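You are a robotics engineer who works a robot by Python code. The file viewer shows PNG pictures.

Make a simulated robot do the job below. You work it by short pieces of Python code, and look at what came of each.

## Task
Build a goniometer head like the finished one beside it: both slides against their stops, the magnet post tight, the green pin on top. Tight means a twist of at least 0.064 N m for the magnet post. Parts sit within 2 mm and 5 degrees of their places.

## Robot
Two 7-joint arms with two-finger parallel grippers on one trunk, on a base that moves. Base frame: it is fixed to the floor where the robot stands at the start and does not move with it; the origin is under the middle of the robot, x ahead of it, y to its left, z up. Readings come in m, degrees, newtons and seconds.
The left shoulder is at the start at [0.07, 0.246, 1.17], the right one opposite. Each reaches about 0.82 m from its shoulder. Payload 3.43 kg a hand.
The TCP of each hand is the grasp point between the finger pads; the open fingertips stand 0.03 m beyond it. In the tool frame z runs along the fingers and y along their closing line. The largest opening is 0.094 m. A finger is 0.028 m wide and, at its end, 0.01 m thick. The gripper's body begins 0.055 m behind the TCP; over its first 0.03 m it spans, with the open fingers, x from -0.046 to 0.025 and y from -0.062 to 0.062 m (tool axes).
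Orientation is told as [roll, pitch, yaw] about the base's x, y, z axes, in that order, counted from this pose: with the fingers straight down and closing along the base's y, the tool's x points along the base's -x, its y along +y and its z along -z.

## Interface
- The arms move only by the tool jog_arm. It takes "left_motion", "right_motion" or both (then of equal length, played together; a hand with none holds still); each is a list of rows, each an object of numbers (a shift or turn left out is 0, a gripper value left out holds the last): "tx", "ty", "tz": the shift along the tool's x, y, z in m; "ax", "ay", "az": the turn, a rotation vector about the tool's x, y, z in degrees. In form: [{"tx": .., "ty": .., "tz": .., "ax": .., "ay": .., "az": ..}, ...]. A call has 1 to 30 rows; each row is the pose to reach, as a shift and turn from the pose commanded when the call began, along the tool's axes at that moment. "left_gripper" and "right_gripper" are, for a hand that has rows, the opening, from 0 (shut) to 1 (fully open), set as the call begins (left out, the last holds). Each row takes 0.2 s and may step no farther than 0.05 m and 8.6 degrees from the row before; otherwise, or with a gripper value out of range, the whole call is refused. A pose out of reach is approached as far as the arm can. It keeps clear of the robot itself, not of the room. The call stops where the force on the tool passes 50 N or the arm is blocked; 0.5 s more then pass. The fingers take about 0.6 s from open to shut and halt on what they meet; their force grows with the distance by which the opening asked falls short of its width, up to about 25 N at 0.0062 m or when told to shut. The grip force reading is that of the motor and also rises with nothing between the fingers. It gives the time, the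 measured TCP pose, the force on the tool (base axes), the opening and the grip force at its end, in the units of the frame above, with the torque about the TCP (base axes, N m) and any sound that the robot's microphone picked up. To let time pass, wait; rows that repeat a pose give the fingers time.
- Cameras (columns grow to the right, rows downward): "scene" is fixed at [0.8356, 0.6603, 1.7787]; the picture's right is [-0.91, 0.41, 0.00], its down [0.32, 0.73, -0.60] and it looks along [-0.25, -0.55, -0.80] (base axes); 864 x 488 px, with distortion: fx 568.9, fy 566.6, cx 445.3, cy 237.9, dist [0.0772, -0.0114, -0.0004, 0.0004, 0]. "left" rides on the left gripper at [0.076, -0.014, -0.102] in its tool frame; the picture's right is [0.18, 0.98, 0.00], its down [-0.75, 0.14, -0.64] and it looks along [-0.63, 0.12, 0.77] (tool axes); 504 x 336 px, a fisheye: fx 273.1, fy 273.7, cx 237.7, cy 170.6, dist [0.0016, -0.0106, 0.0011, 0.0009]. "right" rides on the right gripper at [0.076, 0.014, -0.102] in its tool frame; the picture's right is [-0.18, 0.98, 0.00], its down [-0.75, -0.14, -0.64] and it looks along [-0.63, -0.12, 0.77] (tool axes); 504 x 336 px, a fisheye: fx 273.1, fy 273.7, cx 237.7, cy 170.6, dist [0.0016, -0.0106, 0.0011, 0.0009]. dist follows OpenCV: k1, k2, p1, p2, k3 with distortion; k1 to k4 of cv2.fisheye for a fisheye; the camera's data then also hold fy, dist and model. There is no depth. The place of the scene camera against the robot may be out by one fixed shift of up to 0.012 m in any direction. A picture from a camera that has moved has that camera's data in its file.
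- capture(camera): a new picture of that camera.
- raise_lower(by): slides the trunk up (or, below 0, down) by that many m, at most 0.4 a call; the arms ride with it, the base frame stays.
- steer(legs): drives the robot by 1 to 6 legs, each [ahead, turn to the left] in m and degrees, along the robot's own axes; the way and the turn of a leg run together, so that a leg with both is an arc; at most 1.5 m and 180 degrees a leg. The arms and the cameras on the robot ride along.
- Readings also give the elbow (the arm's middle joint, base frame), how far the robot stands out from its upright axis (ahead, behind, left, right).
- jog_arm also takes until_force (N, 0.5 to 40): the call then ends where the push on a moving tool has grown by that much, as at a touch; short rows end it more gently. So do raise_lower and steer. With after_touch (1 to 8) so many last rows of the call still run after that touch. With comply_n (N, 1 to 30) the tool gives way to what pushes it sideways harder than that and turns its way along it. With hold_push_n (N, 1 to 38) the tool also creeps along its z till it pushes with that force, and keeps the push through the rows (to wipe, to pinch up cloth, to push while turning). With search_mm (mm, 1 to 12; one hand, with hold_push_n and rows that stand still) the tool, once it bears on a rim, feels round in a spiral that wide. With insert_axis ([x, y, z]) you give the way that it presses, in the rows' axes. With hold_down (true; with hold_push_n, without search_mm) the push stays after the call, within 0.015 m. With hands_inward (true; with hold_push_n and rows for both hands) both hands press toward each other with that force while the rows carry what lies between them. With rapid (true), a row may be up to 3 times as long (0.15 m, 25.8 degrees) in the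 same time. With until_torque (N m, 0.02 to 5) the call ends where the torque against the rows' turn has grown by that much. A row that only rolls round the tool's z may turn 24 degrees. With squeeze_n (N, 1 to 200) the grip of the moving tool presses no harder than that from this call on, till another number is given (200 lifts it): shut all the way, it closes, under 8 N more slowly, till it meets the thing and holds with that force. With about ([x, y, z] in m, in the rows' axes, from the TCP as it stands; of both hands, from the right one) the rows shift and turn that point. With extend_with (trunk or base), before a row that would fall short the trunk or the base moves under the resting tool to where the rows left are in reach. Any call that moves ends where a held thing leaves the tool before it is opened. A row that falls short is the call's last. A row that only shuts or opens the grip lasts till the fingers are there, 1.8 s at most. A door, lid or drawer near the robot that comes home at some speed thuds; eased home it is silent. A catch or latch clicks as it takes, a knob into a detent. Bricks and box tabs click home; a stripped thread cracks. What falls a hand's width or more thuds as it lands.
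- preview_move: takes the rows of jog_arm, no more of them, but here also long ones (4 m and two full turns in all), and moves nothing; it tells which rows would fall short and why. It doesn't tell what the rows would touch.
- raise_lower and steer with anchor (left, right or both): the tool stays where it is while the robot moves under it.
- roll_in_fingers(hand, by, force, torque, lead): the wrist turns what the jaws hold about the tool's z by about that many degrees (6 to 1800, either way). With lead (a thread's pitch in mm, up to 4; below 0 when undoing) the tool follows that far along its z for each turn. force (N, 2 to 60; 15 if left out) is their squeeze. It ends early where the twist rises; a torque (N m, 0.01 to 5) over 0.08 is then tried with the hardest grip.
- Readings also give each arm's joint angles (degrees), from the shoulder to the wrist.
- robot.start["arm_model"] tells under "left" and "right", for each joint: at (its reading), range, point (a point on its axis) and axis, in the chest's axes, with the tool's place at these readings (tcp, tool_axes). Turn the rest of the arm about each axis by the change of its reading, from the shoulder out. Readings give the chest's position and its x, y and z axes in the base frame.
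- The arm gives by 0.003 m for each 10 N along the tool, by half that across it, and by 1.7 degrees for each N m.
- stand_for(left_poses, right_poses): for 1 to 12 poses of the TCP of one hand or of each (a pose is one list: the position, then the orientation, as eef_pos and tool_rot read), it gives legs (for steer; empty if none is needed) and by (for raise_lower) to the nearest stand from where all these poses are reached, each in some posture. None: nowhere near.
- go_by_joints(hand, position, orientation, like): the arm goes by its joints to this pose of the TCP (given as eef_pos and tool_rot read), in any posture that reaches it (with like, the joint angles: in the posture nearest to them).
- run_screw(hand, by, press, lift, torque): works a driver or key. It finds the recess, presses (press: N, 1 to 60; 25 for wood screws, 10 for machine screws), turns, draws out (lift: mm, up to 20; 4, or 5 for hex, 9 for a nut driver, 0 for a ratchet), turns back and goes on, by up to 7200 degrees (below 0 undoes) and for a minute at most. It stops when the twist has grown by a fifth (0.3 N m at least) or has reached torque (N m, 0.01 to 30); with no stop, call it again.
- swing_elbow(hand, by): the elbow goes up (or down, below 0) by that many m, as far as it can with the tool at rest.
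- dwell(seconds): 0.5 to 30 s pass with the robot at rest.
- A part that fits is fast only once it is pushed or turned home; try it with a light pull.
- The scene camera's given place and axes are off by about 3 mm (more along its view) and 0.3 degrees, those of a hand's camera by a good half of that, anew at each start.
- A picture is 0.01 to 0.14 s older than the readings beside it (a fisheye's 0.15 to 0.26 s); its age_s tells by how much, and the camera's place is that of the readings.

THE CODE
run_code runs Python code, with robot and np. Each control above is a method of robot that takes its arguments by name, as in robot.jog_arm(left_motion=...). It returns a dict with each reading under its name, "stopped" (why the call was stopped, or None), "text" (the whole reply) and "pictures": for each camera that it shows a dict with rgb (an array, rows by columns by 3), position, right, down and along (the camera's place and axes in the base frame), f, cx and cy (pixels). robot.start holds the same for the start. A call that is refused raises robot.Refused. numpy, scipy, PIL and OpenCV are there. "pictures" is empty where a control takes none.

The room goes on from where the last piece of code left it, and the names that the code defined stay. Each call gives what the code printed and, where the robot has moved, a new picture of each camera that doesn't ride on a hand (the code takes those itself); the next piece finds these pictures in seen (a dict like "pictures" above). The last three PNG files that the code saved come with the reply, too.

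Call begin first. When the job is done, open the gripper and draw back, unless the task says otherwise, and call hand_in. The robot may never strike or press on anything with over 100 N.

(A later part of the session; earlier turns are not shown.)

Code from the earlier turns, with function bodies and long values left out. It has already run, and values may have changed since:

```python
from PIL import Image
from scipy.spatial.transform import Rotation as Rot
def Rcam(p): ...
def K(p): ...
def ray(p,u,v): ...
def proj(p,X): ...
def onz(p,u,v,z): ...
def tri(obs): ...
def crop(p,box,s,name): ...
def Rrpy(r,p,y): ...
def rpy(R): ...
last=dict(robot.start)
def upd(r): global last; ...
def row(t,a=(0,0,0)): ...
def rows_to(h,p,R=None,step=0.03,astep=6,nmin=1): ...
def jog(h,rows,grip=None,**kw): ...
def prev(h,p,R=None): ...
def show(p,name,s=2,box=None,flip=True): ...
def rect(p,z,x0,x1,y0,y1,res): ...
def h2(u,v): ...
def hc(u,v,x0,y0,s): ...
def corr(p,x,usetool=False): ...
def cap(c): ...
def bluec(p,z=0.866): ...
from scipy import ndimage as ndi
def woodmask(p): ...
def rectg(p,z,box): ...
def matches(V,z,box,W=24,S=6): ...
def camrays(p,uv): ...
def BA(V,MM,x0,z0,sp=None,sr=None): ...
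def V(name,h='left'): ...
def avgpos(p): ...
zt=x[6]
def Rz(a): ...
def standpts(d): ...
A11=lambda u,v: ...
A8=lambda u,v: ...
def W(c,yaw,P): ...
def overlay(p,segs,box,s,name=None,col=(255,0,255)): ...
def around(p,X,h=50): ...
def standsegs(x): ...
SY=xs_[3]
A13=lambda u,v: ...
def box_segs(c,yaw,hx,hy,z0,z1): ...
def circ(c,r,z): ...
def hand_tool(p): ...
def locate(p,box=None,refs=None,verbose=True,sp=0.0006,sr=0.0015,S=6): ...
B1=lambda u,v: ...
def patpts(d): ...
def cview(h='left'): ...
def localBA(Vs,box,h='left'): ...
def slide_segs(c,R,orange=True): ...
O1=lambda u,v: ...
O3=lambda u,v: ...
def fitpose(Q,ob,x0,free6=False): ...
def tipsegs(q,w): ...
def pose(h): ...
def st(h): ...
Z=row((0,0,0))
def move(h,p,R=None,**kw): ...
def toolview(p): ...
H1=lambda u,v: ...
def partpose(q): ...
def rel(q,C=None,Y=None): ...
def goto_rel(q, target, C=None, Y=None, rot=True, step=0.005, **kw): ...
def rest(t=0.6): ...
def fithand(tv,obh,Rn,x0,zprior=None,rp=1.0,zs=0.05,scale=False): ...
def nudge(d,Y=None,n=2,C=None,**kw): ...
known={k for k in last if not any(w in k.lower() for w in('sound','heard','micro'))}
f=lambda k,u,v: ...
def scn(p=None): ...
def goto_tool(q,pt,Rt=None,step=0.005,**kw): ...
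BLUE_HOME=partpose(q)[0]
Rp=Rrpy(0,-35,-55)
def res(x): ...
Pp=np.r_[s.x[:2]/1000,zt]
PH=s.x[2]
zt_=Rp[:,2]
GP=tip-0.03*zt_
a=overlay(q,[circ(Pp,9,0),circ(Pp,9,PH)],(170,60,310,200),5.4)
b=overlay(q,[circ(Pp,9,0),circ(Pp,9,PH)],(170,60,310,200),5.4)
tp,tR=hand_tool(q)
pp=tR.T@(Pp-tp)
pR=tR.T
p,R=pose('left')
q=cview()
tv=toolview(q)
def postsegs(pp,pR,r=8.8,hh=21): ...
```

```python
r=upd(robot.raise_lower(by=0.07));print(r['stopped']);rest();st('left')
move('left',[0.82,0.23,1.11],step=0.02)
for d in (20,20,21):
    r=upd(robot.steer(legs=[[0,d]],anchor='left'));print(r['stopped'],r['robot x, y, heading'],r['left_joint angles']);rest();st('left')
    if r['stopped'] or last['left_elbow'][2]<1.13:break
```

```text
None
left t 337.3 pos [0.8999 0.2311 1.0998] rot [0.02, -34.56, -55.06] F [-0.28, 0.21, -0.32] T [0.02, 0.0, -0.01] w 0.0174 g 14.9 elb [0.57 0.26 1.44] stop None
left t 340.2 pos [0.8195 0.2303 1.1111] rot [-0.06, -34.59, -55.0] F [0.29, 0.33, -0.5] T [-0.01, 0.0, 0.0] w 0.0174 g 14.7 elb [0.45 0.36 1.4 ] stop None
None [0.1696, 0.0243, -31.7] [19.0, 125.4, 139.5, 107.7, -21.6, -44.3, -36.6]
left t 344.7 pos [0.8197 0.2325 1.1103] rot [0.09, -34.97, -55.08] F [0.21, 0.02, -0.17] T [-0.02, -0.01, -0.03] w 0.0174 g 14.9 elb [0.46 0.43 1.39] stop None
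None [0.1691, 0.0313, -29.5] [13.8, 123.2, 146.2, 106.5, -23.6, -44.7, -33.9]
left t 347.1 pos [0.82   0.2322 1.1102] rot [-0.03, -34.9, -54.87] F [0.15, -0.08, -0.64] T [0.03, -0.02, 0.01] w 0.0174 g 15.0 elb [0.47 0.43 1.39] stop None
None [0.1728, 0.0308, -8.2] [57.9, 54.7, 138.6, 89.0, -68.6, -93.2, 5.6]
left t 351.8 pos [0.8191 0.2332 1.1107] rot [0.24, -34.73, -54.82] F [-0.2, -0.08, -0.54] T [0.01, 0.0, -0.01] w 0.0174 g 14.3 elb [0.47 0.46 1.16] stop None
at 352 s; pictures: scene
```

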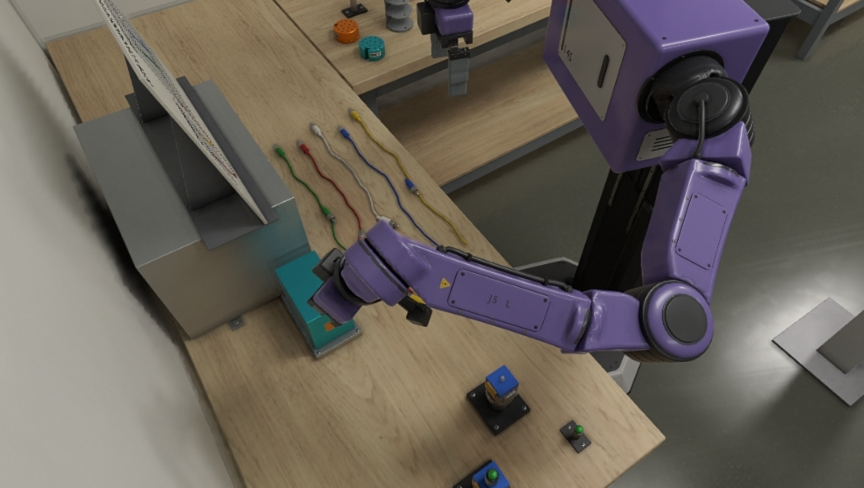

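```python
r=upd(robot.swing_elbow(hand='left',by=0.25));rest();st('left');print(last['left_joint angles'])
move('left',[0.74,0.20,1.09],Rrpy(0,-34.65,-20),step=0.02)
r=upd(robot.steer(legs=[[0,15]],anchor='left'));print(r['stopped'],r['robot x, y, heading'],r['left_joint angles']);rest();st('left')
q=cview();tv=toolview(q);overlay(tv,postsegs(pp,pR),(0,0,504,336),2,'a.png');
```

```text
left t 355.0 pos [0.8211 0.2314 1.1107] rot [0.32, -34.52, -54.74] F [0.03, 0.31, -0.66] T [0.04, 0.05, 0.0] w 0.0174 g 15.0 elb [0.46 0.43 1.39] stop None
[139.1, 43.5, 21.9, 89.0, -14.2, -44.6, -35.5]
left t 358.0 pos [0.7393 0.2004 1.0902] rot [0.1, -34.57, -20.3] F [0.36, -0.05, -0.8] T [0.0, 0.01, -0.03] w 0.0174 g 15.0 elb [0.42 0.3  1.49] stop None
None [0.1652, 0.0298, 7.0] [146.0, 3.1, 17.4, 104.6, -10.4, -11.5, -2.1]
left t 361.7 pos [0.7386 0.1994 1.0893] rot [-0.11, -34.8, -19.84] F [-0.03, -0.27, 0.04] T [-0.02, 0.01, -0.05] w 0.0174 g 15.1 elb [0.39 0.31 1.47] stop None
at 362 s; pictures: scene, a.png
```

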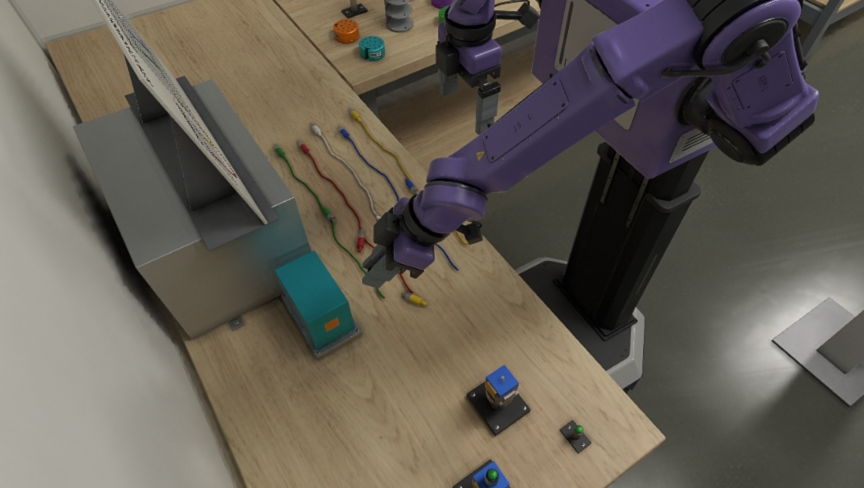

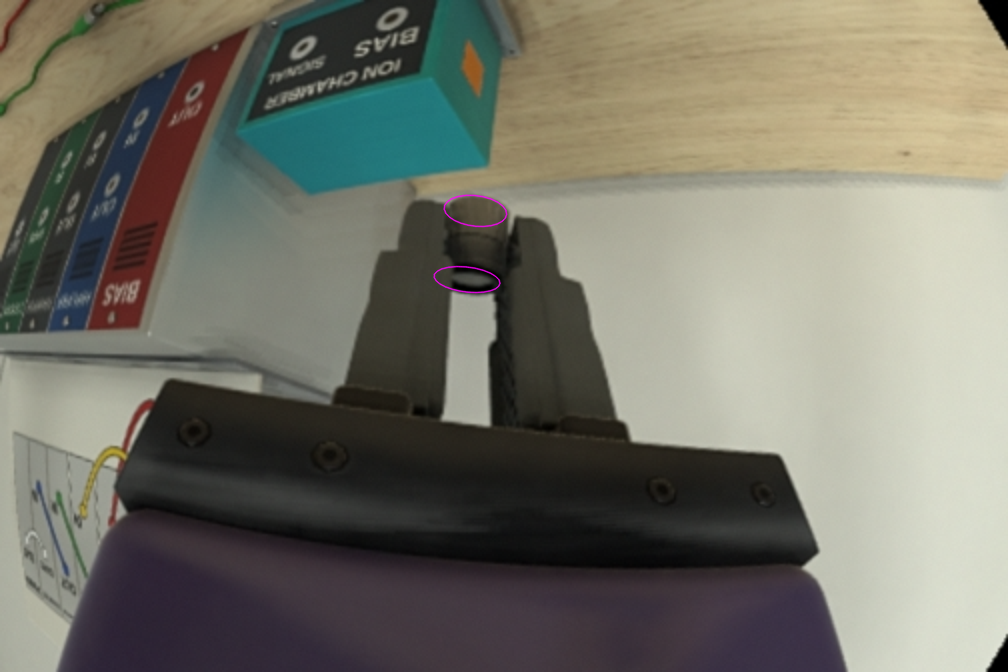

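```python
r=upd(robot.raise_lower(by=-0.07));print(r['stopped']);rest();st('left')
PS=np.array([0.69,0.225,zt]); Rd=Rz(25)@pR.T; print(rpy(Rd))
Td=PS-Rd@pp
move('left',Td+[0,0,0.07],Rd,step=0.015);print(last['left_joint angles'])
move('left',Td+[0,0,0.012],Rd,step=0.01,until_force=5);print(last['left_joint angles'])
q=locate(cap('left'),sp=0.0015);tp,tR=hand_tool(q);print(tp+tR@pp,np.degrees(Rot.from_matrix(tR@pR).as_rotvec()))
overlay(q,postsegs(tp+tR@pp,tR@pR),(170,60,310,200),5.4,'a.png');
```

```text
None
left t 363.8 pos [0.7381 0.1991 1.0208] rot [-0.13, -34.81, -19.77] F [0.06, 0.02, -0.18] T [0.01, -0.02, -0.01] w 0.0174 g 14.6 elb [0.39 0.31 1.4 ] stop None
[ -0.05729708 -34.65269614 -30.02446018]
left t 366.9 pos [0.6826 0.233  0.9537] rot [-0.04, -34.37, -30.15] F [-0.08, -0.39, -0.56] T [-0.01, 0.0, 0.03] w 0.0174 g 14.8 elb [0.4  0.38 1.37] stop None
[141.3, 15.6, 15.1, 115.4, -22.7, -0.9, -16.6]
left t 370.4 pos [0.6788 0.2327 0.8952] rot [0.07, -34.79, -30.15] F [0.08, 0.07, -0.24] T [0.01, 0.03, 0.01] w 0.0174 g 14.8 elb [0.43 0.37 1.34] stop None
[132.1, 13.4, 14.1, 113.5, -25.7, 8.6, -19.9]
locate n 119 med 0.34 d [-0.61  0.29  0.04] [-0.1  -0.07 -0.11]
[0.68769297 0.22655303 0.86065904] [-0.12952048 -0.22449308 24.83847406]
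at 370 s; pictures: scene, a.png
```

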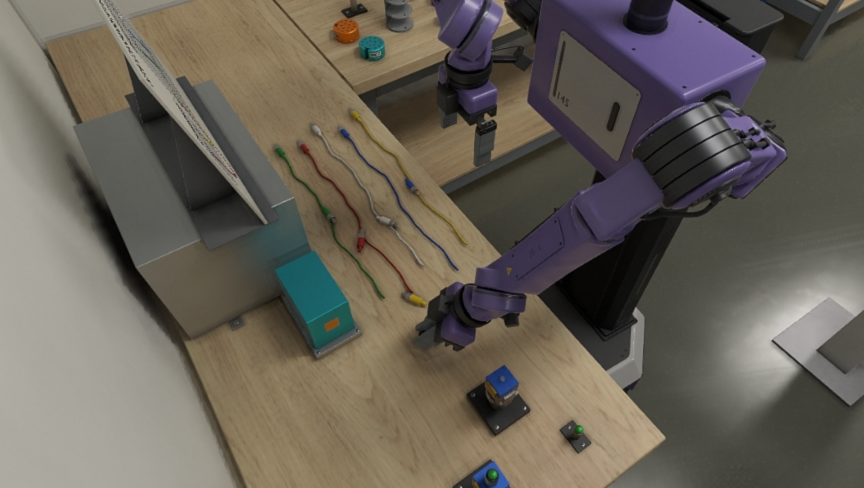

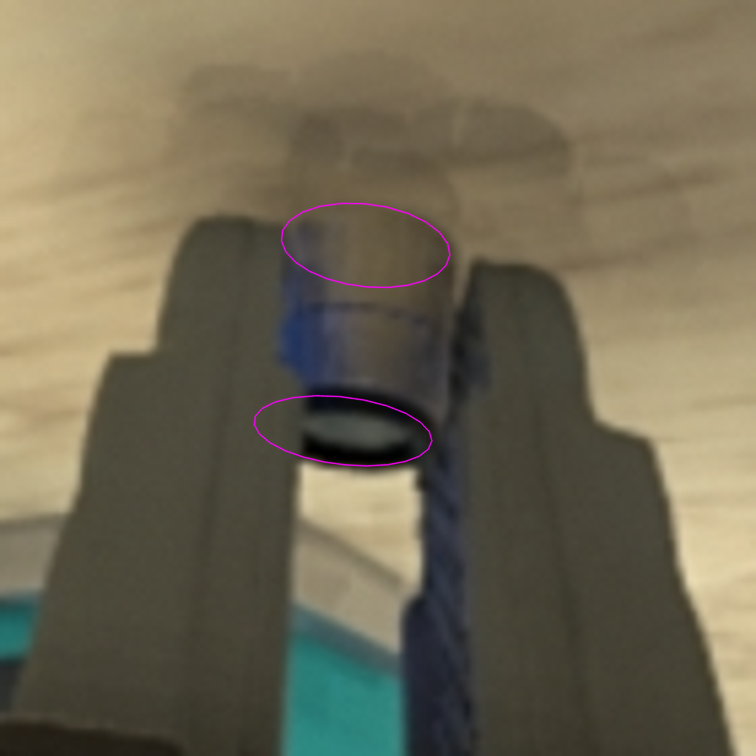

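```python
tR=pose('left')[1];t=tR.T@np.array([0,0,-0.0135])
r=jog('left',[row(t*(i+1)/14) for i in range(14)],until_force=2.5);print(r['stopped']);rest();st('left')
q=locate(cap('left'),sp=0.0015);tp,tR=hand_tool(q);PS=tp+tR@pp;print(PS)
if PS[2]<zt+0.001:
    jog('left',[Z]*5,grip=0.42);rest();st('left')
    move('left',tp-tR[:,2]*0.02+[0,0,0.02],tR,step=0.006)
    G0=locate(cap('left'),sp=0.0015)
    overlay(G0,postsegs(PS,np.eye(3)),around(G0,PS+[0,0,.01],40),8,'a.png')
```

```text
stopped in row 14 (left hand): the force on the tool changed by as much as was asked; the commanded pose now lies on the row's line, as far along as the tool got
left t 374.4 pos [0.6793 0.2321 0.8844] rot [0.13, -34.89, -30.26] F [0.02, -0.49, 0.66] T [-0.01, -0.03, -0.03] w 0.0174 g 15.2 elb [0.44 0.37 1.33] stop None
locate n 113 med 0.29 d [-0.57  0.59  0.34] [-0.07  0.01  0.  ]
[0.68830251 0.22646565 0.85003832]
left t 376.4 pos [0.6794 0.2322 0.8843] rot [0.12, -34.89, -30.25] F [0.21, 0.56, -0.17] T [-0.03, 0.03, -0.01] w 0.0391 g 0.0 elb [0.44 0.36 1.33] stop None
left t 378.8 pos [0.6682 0.2377 0.9214] rot [0.07, -34.73, -30.21] F [0.25, -0.27, 0.16] T [0.01, -0.01, 0.03] w 0.0391 g 0.0 elb [0.41 0.38 1.36] stop None
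locate n 108 med 0.22 d [-0.59  0.55 -0.7 ] [-0.09 -0.14  0.01]
at 379 s; pictures: scene, a.png
```

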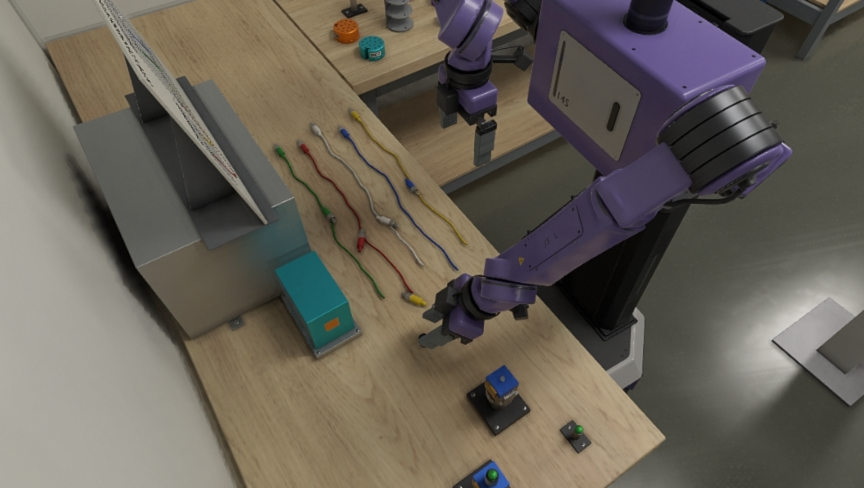

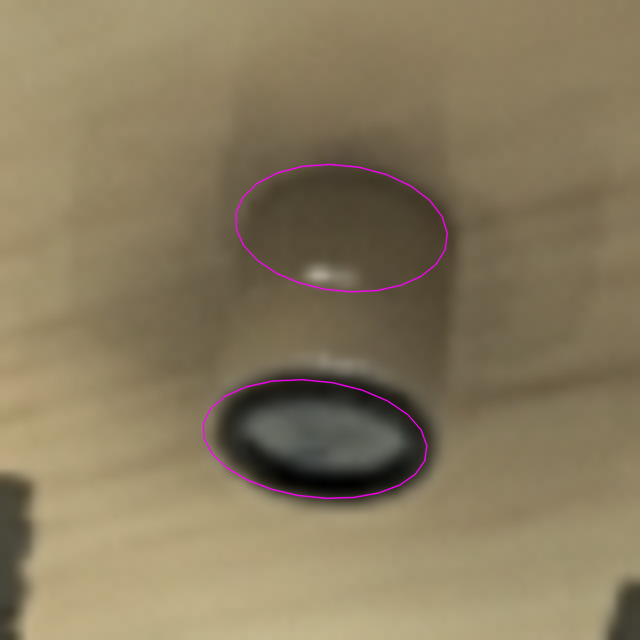

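```python
move('left',[0.675,0.232,0.96],Rrpy(0,-30,-30),step=0.015)
GV={'g0':G0}
for k,yw in (('g1',-80),('g2',-150),('g3',-10)):
    move('left',[PS[0],PS[1],0.93 if k!='g2' else 0.935],Rrpy(0,0,yw),step=0.012);print(last['left_joint angles'])
    GV[k]=locate(cap('left'),sp=0.0012)
PS[2]=zt
bx=[around(F,PS+[0,0,.015],24) for F in GV.values()];print(bx)
ims=[overlay(F,postsegs(PS,np.eye(3)),b,10) for F,b in zip(GV.values(),bx)]
Image.fromarray(np.vstack([np.hstack(ims[:2]),np.hstack(ims[2:])])).save('a.png')
```

```text
left t 380.6 pos [0.6744 0.2319 0.9601] rot [-0.05, -30.41, -29.53] F [0.02, -0.38, -0.03] T [-0.01, 0.0, 0.0] w 0.0391 g 0.0 elb [0.39 0.36 1.38] stop None
left t 383.7 pos [0.6885 0.2277 0.9296] rot [-0.16, 0.24, -80.04] F [-0.3, 0.16, 0.06] T [-0.01, -0.01, -0.02] w 0.0391 g 0.1 elb [0.45 0.34 1.33] stop None
[127.1, 9.0, 26.9, 89.3, -21.2, -57.2, -35.2]
locate n 131 med 0.19 d [ 0.82 -0.38 -0.34] [ 0.03  0.1  -0.06]
left t 387.0 pos [0.689  0.2268 0.936 ] rot [0.03, -0.19, -150.11] F [-0.15, -0.11, 0.38] T [0.01, -0.03, 0.01] w 0.0391 g 0.0 elb [0.45 0.39 1.29] stop None
[120.4, 20.1, 40.8, 89.6, -36.8, -67.7, -92.0]
locate n 134 med 0.34 d [-0.35  0.64 -0.72] [-0.    0.    0.04]
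left t 392.8 pos [0.6882 0.2251 0.9294] rot [0.02, -0.12, -10.11] F [0.14, -0.04, 0.04] T [-0.01, -0.02, -0.01] w 0.0391 g 0.1 elb [0.45 0.29 1.34] stop None
[132.2, -3.5, 14.9, 89.9, 0.5, -50.5, 18.4]
locate n 200 med 0.23 d [0.19 0.41 0.12] [ 0.02 -0.11  0.05]
[(214, 61, 262, 109), (209, 76, 257, 124), (211, 72, 259, 120), (212, 74, 260, 122)]
at 393 s; pictures: scene, a.png
```

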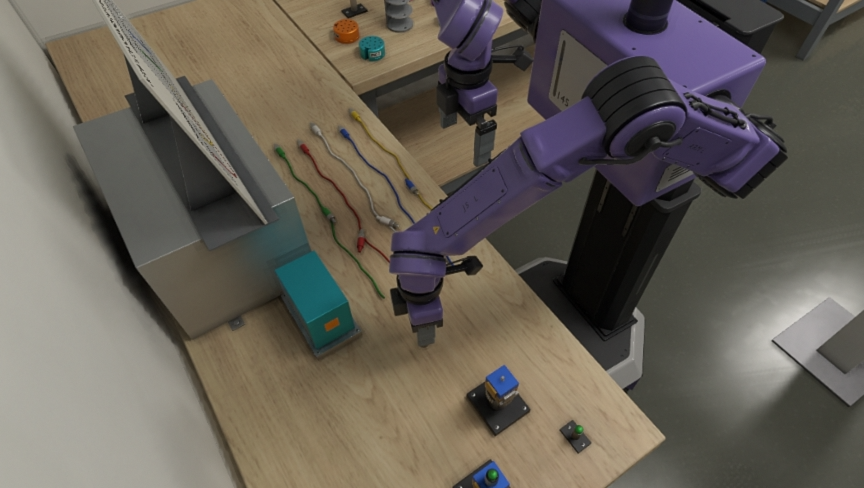

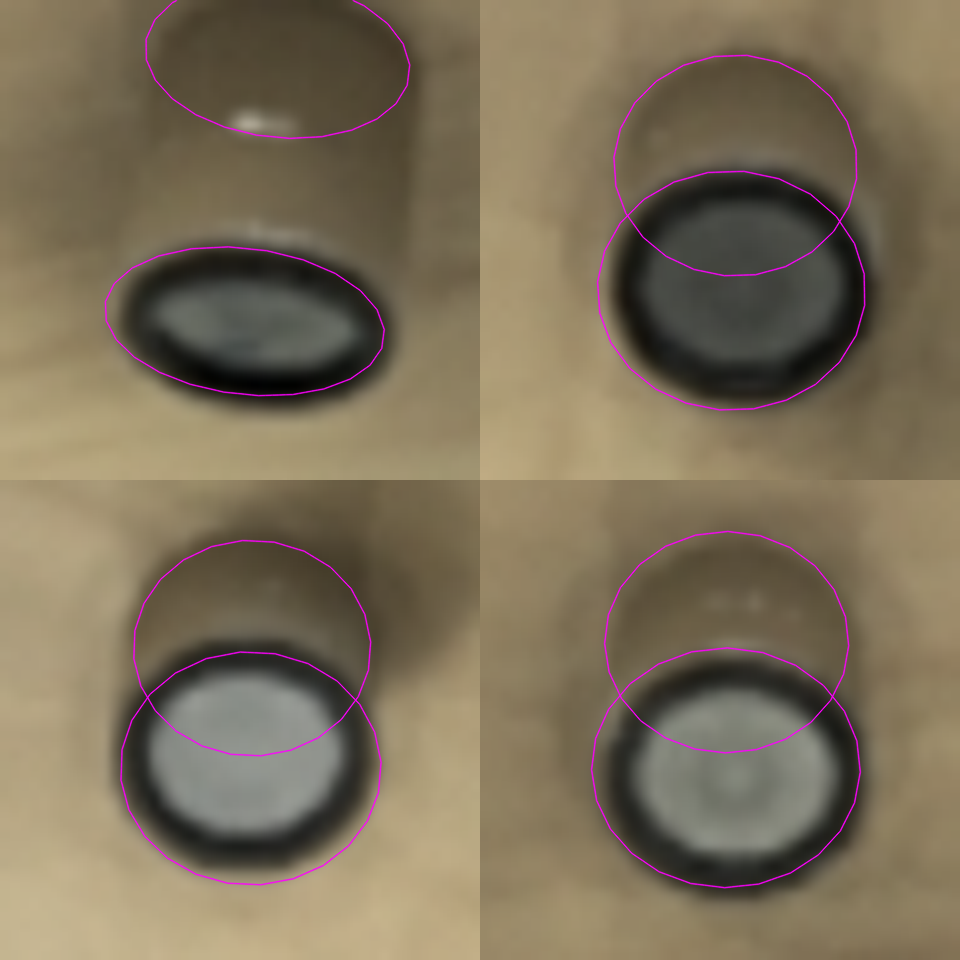

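```python
def ringc(F,b,s=10):
    im=np.array(Image.fromarray(F['rgb']).crop(b).resize(((b[2]-b[0])*s,(b[3]-b[1])*s),Image.BICUBIC)).astype(float).mean(2)
    m=im<im.min()+38; l,n=ndi.label(m); m=l==(1+np.argmax(ndi.sum(m,l,range(1,n+1)))); m=ndi.binary_fill_holes(m)
    y,x=ndi.center_of_mass(m); return hc(x,y,b[0],b[1],s),m.sum()
cs=[ringc(F,b) for F,b in zip(GV.values(),bx)];print(cs)
X,e=tri([(F,*c[0]) for F,c in zip(GV.values(),cs)]);print(X,e)
PS=np.r_[X[:2],zt];PH=(X[2]-zt)*1000;print(PH)
Rv=Rrpy(0,0,-10)
q=GV['g3']
TG=PS+[0,0,0.030+0.0045]-Rv@np.array([0,0.00035,0])
q=goto_tool(q,TG+[0,0,0.008],Rv,until_force=4)
q=goto_tool(q,TG,Rv,step=0.002,until_force=4)
overlay(q,postsegs(PS,np.eye(3),8.7,PH),(170,60,310,200),5.4,'a.png');
```

```text
[((np.float64(239.54444106000608), np.float64(97.98684130368565)), np.int64(6566)), ((np.float64(234.9963568757254), np.float64(104.16645101663586)), np.int64(46526)), ((np.float64(235.15650784427658), np.float64(98.65004469673266)), np.int64(44746)), ((np.float64(237.12183944241508), np.float64(103.21462610740227)), np.int64(47634))]
[0.68904658 0.2276541  0.8724311 ] [array([ 0.3, -2. ]), array([0.3, 0.8]), array([-0.2,  1.4]), array([0.8, 1.7])]
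22.952493672839246
stop None F [-0.3 -0.2 -0. ] w 0.0391 pos [0.6881 0.2269 0.8919] rot [  0.06  -0.21 -10.11] err [-0.9 -0.4 -0.1]
stop None F [ 0.1  0.  -0.3] w 0.0391 pos [0.689  0.2279 0.884 ] rot [ -0.31   0.42 -10.1 ] err [0.  0.5 0.1]
at 398 s; pictures: scene, a.png
```

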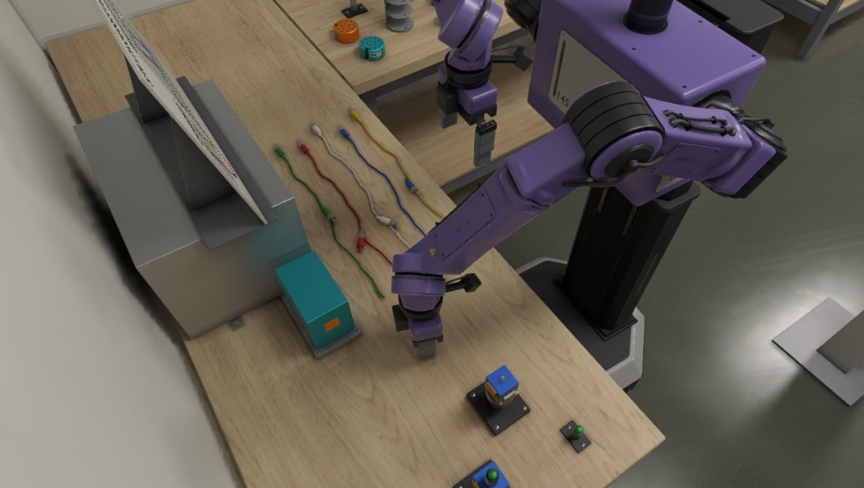

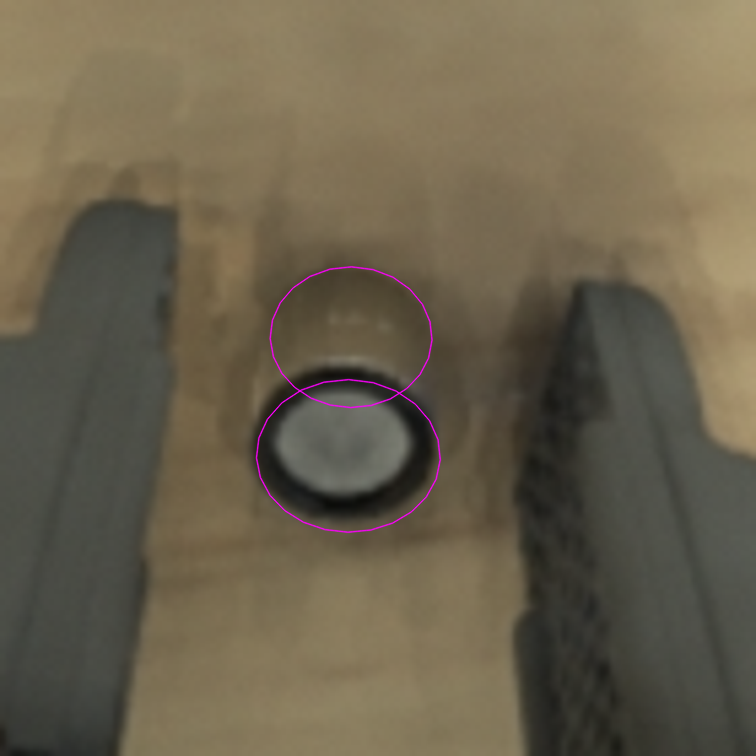

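```python
b=around(q,PS+[0,0,.02],24);c4=ringc(q,b)
obs=[(GV['g0'],*hc(257,326,214,61,10))]+[(F,*c[0]) for F,c in list(zip(GV.values(),cs))[1:]]+[(q,*c4[0])]
X,e=tri(obs);print(X,e)
PS=np.r_[X[:2],zt];PH=(X[2]-zt)*1000;print(PH)
def inhand(q,P): tp,tR=hand_tool(q); return tR.T@(P-tp)*1000
print(inhand(q,PS))
TG=PS+[0,0,0.030+0.0045]-Rv@np.array([0,0.00035,0])
for i in range(4):
    ih=inhand(q,PS+[0,0,0.01]);r_=rpy(hand_tool(q)[1])
    if abs(ih[0])<0.3 and abs(ih[1]-0.35)<0.8 and abs(r_[1])<0.3: break
    q=goto_tool(q,TG,Rv,step=0.001); print(inhand(q,PS+[0,0,0.01]))
overlay(q,postsegs(PS,np.eye(3),8.7,PH),(170,60,310,200),5.4,'a.png');
```

```text
[0.68900039 0.22719677 0.87014923] [array([ 0.2, -0.2]), array([ 0. , -0.2]), array([0.3, 0.4]), array([0.1, 0.1]), array([0. , 0.1])]
20.670619781724465
[-0.33905597 -0.4675723  34.57252467]
stop None F [ 0.1 -0.1 -0. ] w 0.0391 pos [0.6892 0.2262 0.8839] rot [  0.18  -0.22 -10.1 ] err [ 0.3 -0.6 -0.1]
[ 0.48811347  0.83669805 24.42446167]
stop None F [-0.2  0.   0.1] w 0.0391 pos [0.6891 0.2267 0.8847] rot [-0.22  0.39 -9.57] err [ 0.1 -0.2  0.7]
[-0.03757024  0.58131602 25.21369577]
stop None F [-0.   0.1 -0.2] w 0.0391 pos [0.6887 0.2269 0.8831] rot [  0.16  -0.23 -10.1 ] err [-0.2  0.1 -0.8]
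[-0.15384853  0.24115544 23.66092503]
at 402 s; pictures: scene, a.png
```

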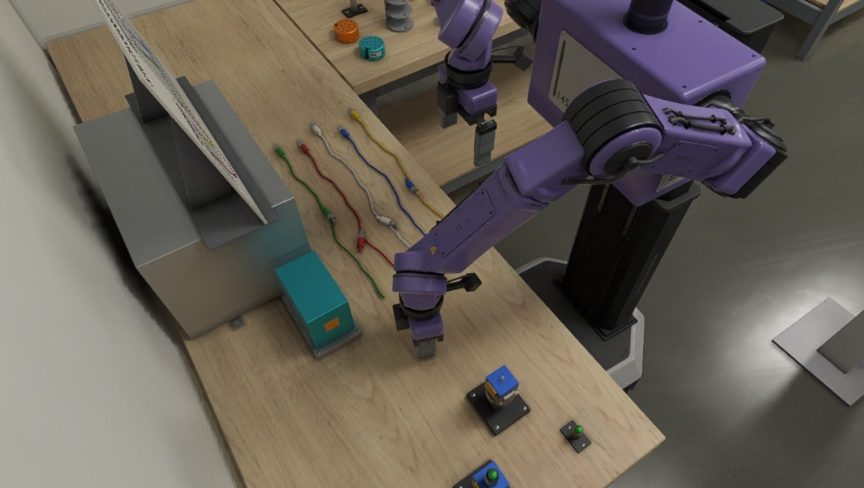

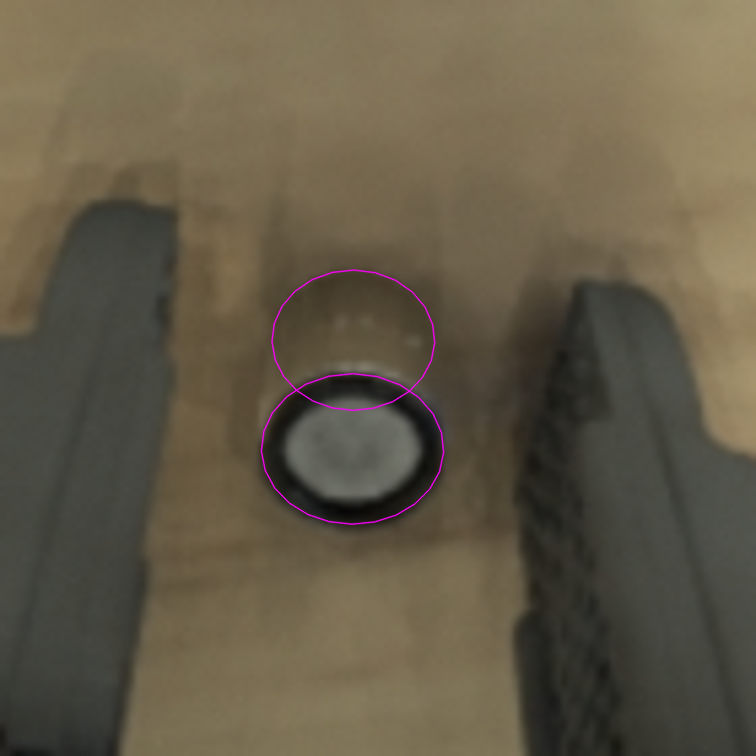

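```python
jog('left',[Z]*7,grip=0.0,squeeze_n=6);rest();st('left')
jog('left',[Z]*3,grip=0.0,squeeze_n=200);rest();st('left')
q=locate(cap('left'),sp=0.0012);tp,tR=hand_tool(q)
hp=tR.T@(PS-tp);print(hp*1000, rpy(tR))
a=overlay(q,postsegs(PS,np.eye(3),8.7,PH),(190,90,280,180),8)
p,R=pose('left');move('left',p+[0,0,0.05],R,step=0.008)
q=cview();tv=toolview(q)
pz=-tR.T@np.array([0,0,1.]);
b=overlay(tv,[hp+circ([0,0,0],8.7,z)@tR for z in (0,PH)],(190,90,280,180),8)
Image.fromarray(np.hstack([a,b])).save('a.png')
move('left',[0.67,0.27,1.03],Rrpy(0,0,10))
STUD=BLUE_HOME+[0,0,0.0146]
move('left',[STUD[0]+0.012,STUD[1]-0.0,1.025],Rrpy(0,0,-10));s1=locate(cap('left'),sp=0.0012)
move('left',[STUD[0],STUD[1]+0.014,1.025],Rrpy(0,0,90));s2=locate(cap('left'),sp=0.0012);print(last['left_joint angles'])
ims=[overlay(F,slide_segs(BLUE_HOME,Rz(SY),False),around(F,STUD,42),8) for F in (s1,s2)];print([around(F,STUD,42) for F in (s1,s2)])
Image.fromarray(np.hstack(ims)).save('b.png')
```

```text
left t 405.6 pos [0.6887 0.2268 0.884 ] rot [0.18, -0.18, -10.08] F [-0.21, 0.38, 0.56] T [-0.02, 0.03, 0.01] w 0.0177 g 5.6 elb [0.46 0.28 1.31] stop None
left t 406.9 pos [0.6888 0.2268 0.8839] rot [0.18, -0.17, -10.08] F [-0.36, -0.43, 0.51] T [-0.01, 0.0, 0.02] w 0.0173 g 24.8 elb [0.46 0.28 1.31] stop None
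locate n 190 med 0.23 d [-0.07  0.7  -0.49] [-0.04  0.02 -0.04]
[-0.26509544 -0.24600519 33.95134261] [  0.13481177  -0.16090462 -10.12299254]
left t 409.3 pos [0.6878 0.2264 0.932 ] rot [0.2, -0.16, -10.01] F [0.2, 0.13, -0.35] T [0.01, -0.01, 0.02] w 0.0173 g 25.2 elb [0.44 0.28 1.35] stop None
left t 411.2 pos [0.67   0.2687 1.0307] rot [-0.15, 0.2, 9.84] F [0.1, 0.5, -0.2] T [-0.01, 0.0, -0.01] w 0.0173 g 24.7 elb [0.39 0.3  1.4 ] stop None
left t 413.1 pos [0.6325 0.3797 1.025 ] rot [0.41, -0.25, -9.93] F [-0.09, 0.13, -0.33] T [0.0, 0.0, 0.01] w 0.0173 g 25.0 elb [0.36 0.37 1.41] stop None
locate n 302 med 0.22 d [-0.02 -0.32 -0.62] [-0.14 -0.06  0.02]
left t 417.6 pos [0.621  0.3924 1.0258] rot [0.12, -0.03, 89.59] F [0.21, -0.01, -0.73] T [0.0, 0.01, 0.01] w 0.0173 g 24.1 elb [0.37 0.28 1.41] stop None
locate n 305 med 0.2 d [ 0.17 -0.64 -0.55] [ 0.13 -0.05  0.04]
[152.0, -5.5, -13.3, 104.9, 29.9, -57.9, 79.6]
[(190, 34, 274, 118), (198, 32, 282, 116)]
at 418 s; pictures: scene, a.png, b.png
```

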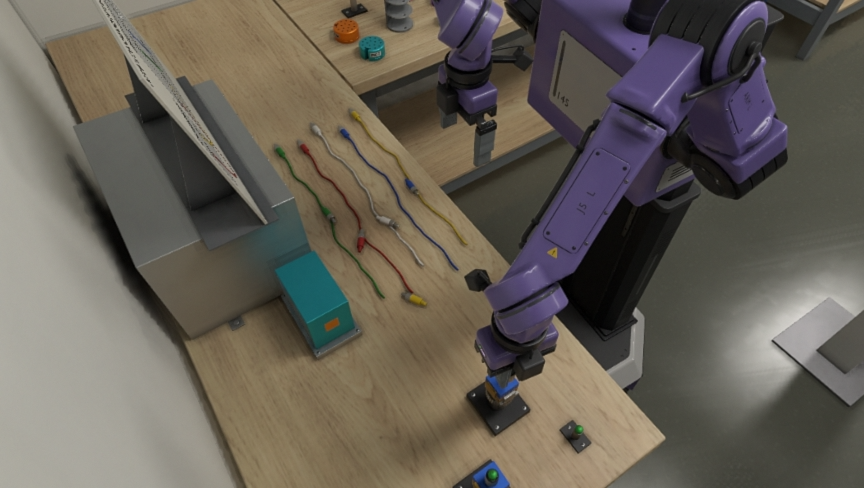

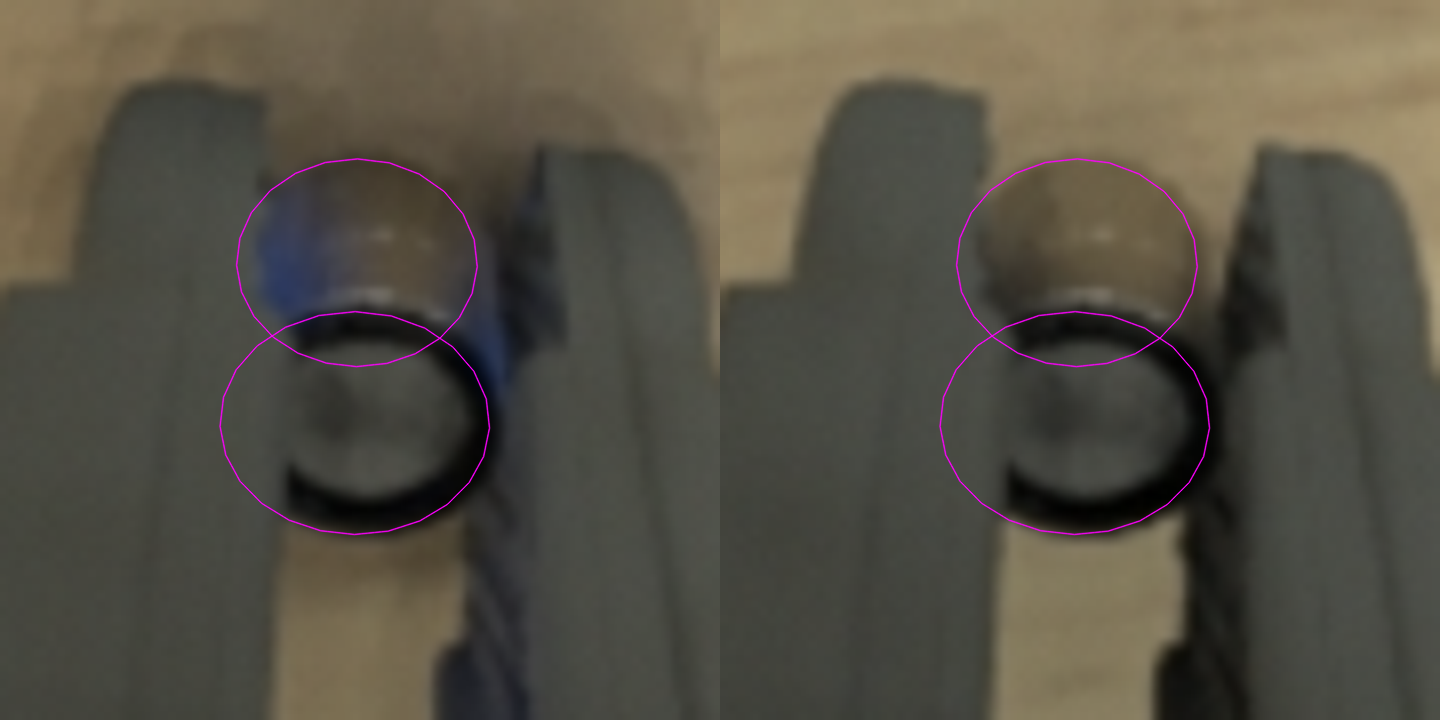

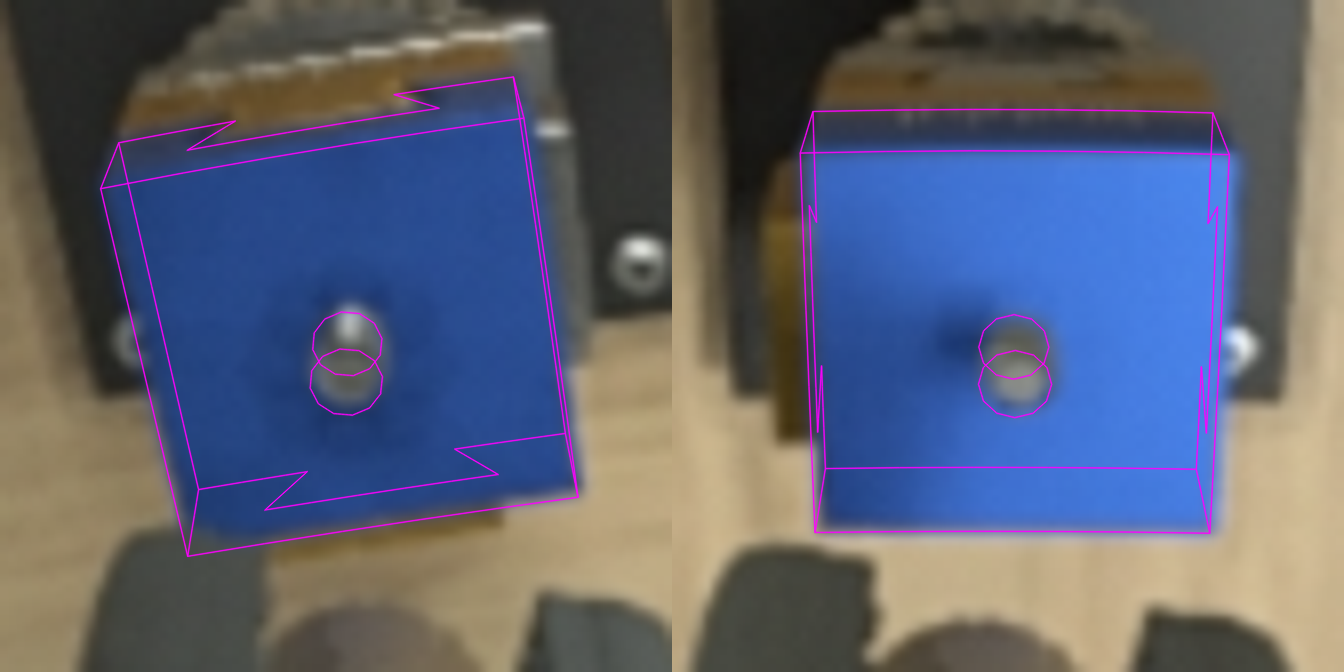

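```python
hp=np.array([-0.27,0.45,33.95])/1000
STUD=np.array([0.6196,0.3781,0.9493])
Rq=Rrpy(0,0,SY+90); hR=Rq.T@Rz(SY)
q=goto_rel(s2,[0,0,16],STUD,until_force=4)
for i in range(4):
    q=goto_rel(q,[0,0,10.5],STUD,step=0.002,rot=(i==0))
    if np.hypot(*rel(q,STUD)[0][:2])<0.4:break
overlay(q,slide_segs(STUD-[0,0,.0146],Rz(SY),False),(170,60,310,200),5.4,'a.png');
```

```text
stop None F [-0.1 -0.  -0.5] T [0.   0.02 0.01] w 0.0173
locate n 324 med 0.2 d [ 0.19 -0.17  0.15] [-0.   -0.1   0.11]
rel [ 0.14 -0.05 15.86] [-0.43  0.11  0.18]
stop None F [-0.  -0.2 -0.1] T [ 0.04 -0.03  0.  ] w 0.0173
locate n 327 med 0.22 d [-0.06 -0.3   0.08] [ 0.17 -0.16  0.18]
rel [-0.08  0.26 10.42] [-0.03 -0.19  0.18]
at 422 s; pictures: scene, a.png
```

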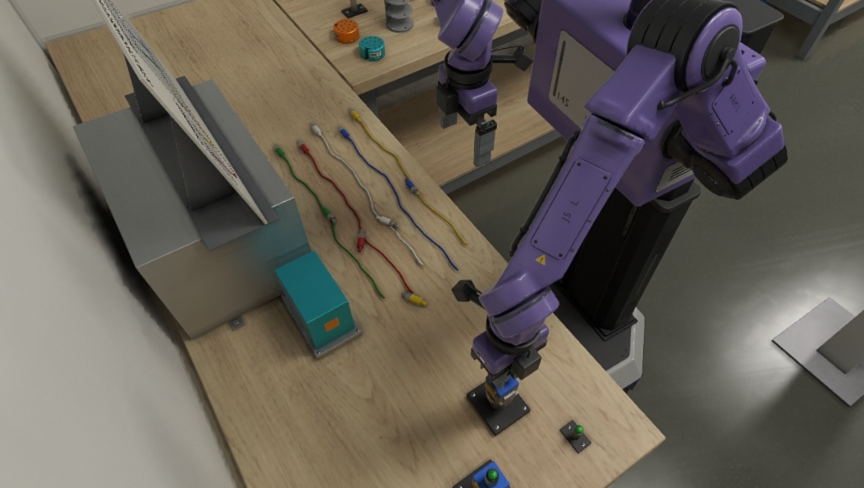

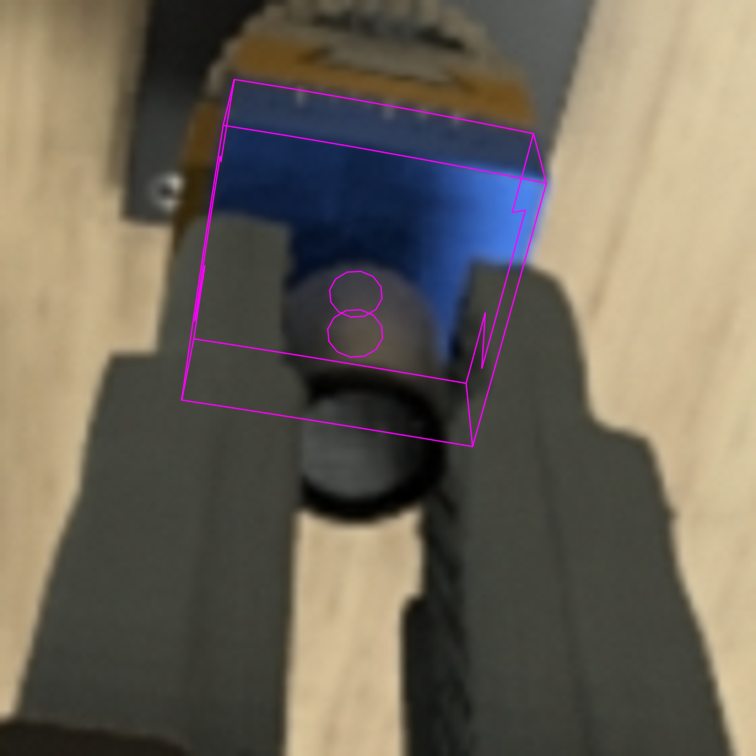

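```python
q=nudge([0,0,-9],C=STUD,n=14,until_force=3)
q=nudge([0,0,-0.8],C=STUD)
overlay(q,slide_segs(STUD-[0,0,.0146],Rz(SY),False),(170,60,310,200),5.4,'a.png');
```

```text
stop stopped in row 14 (left hand): the force on the tool changed F [-0.  -0.   0.4] T [0.01 0.02 0.03] w 0.0173 ** stopped in row 14 (left hand) the force on the tool changed by as much as was asked; the commanded pose now lies on the row's line, as far along as the tool got rel [-0.2   0.25  3.43] [ 0.01 -0.14  0.19]
stop None F [ 0.2 -0.2  2.6] T [0.06 0.05 0.02] w 0.0173 rel [-0.17  0.2   3.39] [ 0.07 -0.12  0.18]
at 428 s; pictures: scene, a.png
```

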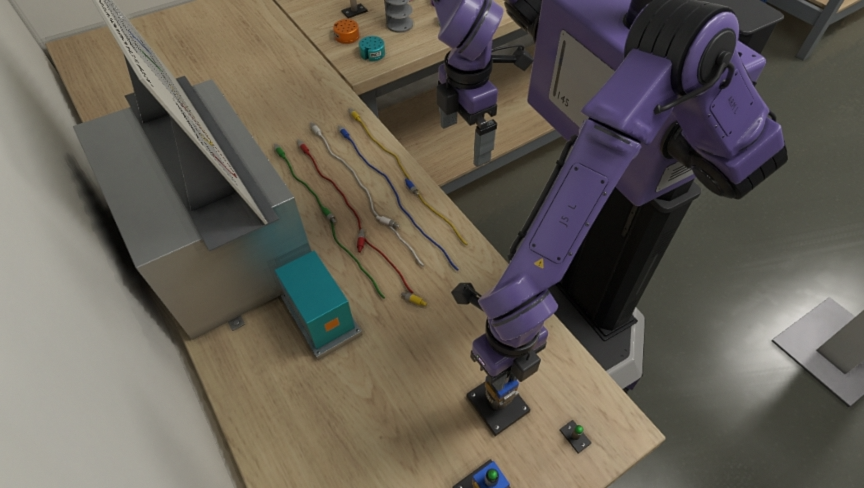

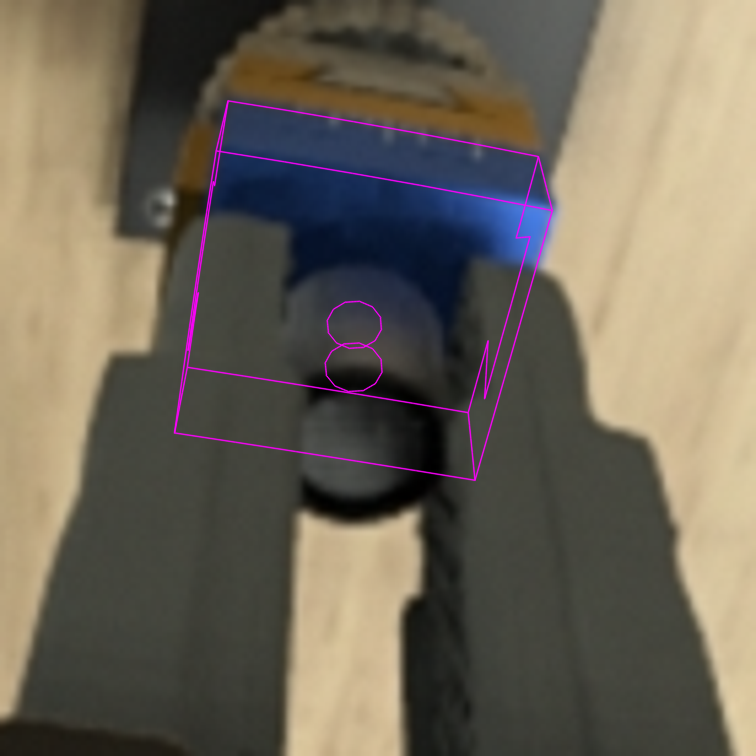

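```python
def turn(deg,feed=1.0,per=10,lat=(0,0),**kw):
    n=int(np.ceil(abs(deg)/per)); tR=pose('left')[1]; l=tR.T@Rz(SY)@np.array([lat[0],lat[1],0])/1000
    rows=[row((l[0]*(i+1)/n,l[1]*(i+1)/n,feed*1e-3*deg/360*(i+1)/n),(0,0,deg*(i+1)/n)) for i in range(n)]
    r=jog('left',rows,**kw); s_=r['stopped']; T1=r['left_torque']; d=rest(1.0)
    for rr in (r,d):
        for k in rr:
            if k not in known: print('**',k,rr[k],end=' ')
    q=locate(cap('left'),sp=0.0012,sr=0.003,verbose=False)
    print('stop',s_ and s_[:90],'F',(Rz(SY).T@np.array(d['left_wrist_force'])).round(1),'Tz',T1[2],d['left_torque'][2],'w',d['left_width'],'rel',rel(q,STUD)[0].round(2),'rot',rpy(hand_tool(q)[1]).round(1),'j7',d['left_joint angles'][6]); return q
q=turn(90,until_torque=0.1)
q=turn(90,until_torque=0.1)
overlay(q,slide_segs(STUD-[0,0,.0146],Rz(SY),False),(170,60,310,200),5.4,'a.png');
```

```text
stop None F [-0.1  0.1  2.4] Tz 0.03 -0.01 w 0.0173 rel [ 0.51 -0.11  3.16] rot [ 0.2 -0.2 10.4] j7 19.4
stop None F [-0.1  0.2  3. ] Tz -0.01 0.01 w 0.0173 rel [ 0.01 -0.96  2.83] rot [  0.1   0.  -79.7] j7 -45.0
at 434 s; pictures: scene, a.png
```

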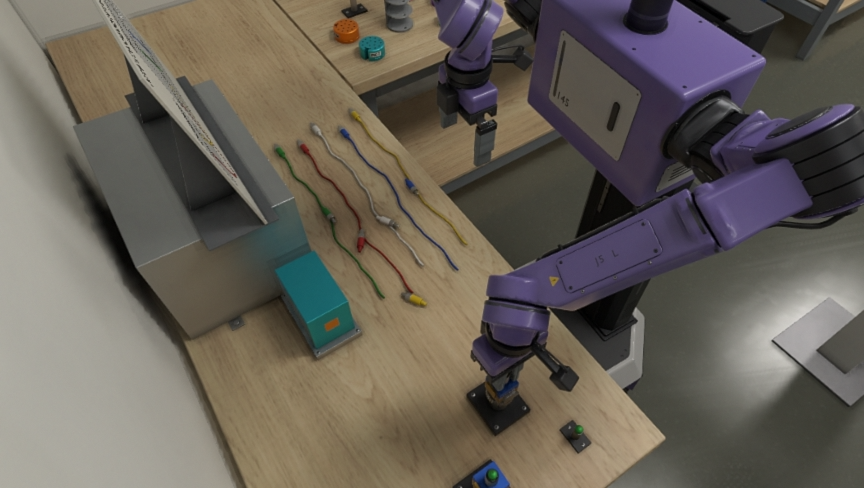

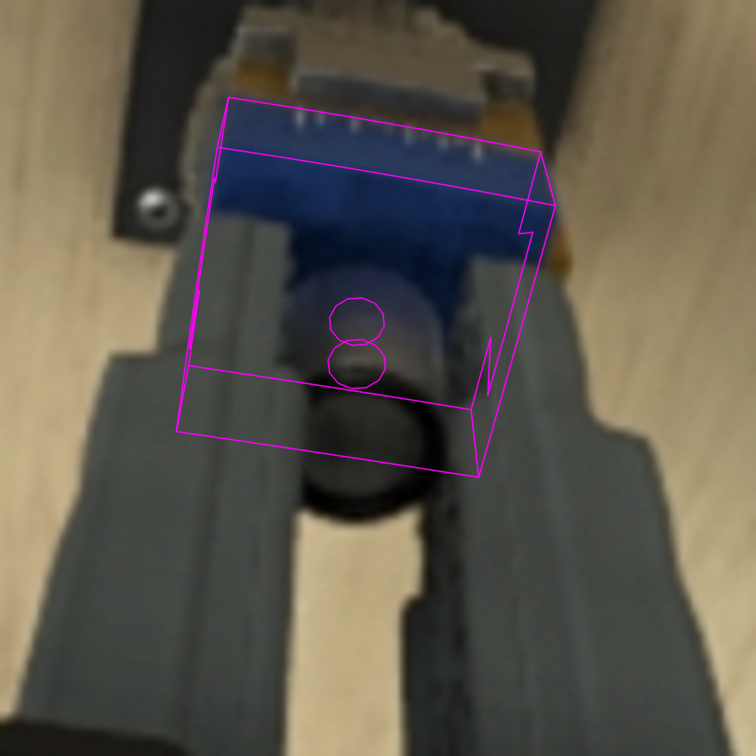

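```python
q=turn(100,until_torque=0.1,lat=(0,0.4))
def regrip(back,q):
    z=hand_tool(q)[0][2]
    jog('left',[Z]*3,grip=0.30)
    n=int(np.ceil(back/20)); r=jog('left',[row((0,0,0),(0,0,-back*(i+1)/n)) for i in range(n)]); rest()
    q=locate(cap('left'),sp=0.0012,sr=0.003,verbose=False); r_=rel(q,STUD)[0]; print('back',r['stopped'],r_.round(2),rpy(hand_tool(q)[1]).round(1),last['left_joint angles'][6])
    return q
q=regrip(280,q)
overlay(q,slide_segs(STUD-[0,0,.0146],Rz(SY),False)+[circ(STUD,8.7,z) for z in(2.5,23.2)],(170,60,310,200),5.4,'a.png');
```

```text
stop None F [-1.4 -1.6  2.4] Tz 0.02 0.0 w 0.0173 rel [-0.54 -0.69  2.74] rot [  -0.2   -0.1 -179.8] j7 -127.4
back None [-0.1   0.56  1.86] [  0.2  -0.1 100.4] 85.8
at 443 s; pictures: scene, a.png
```

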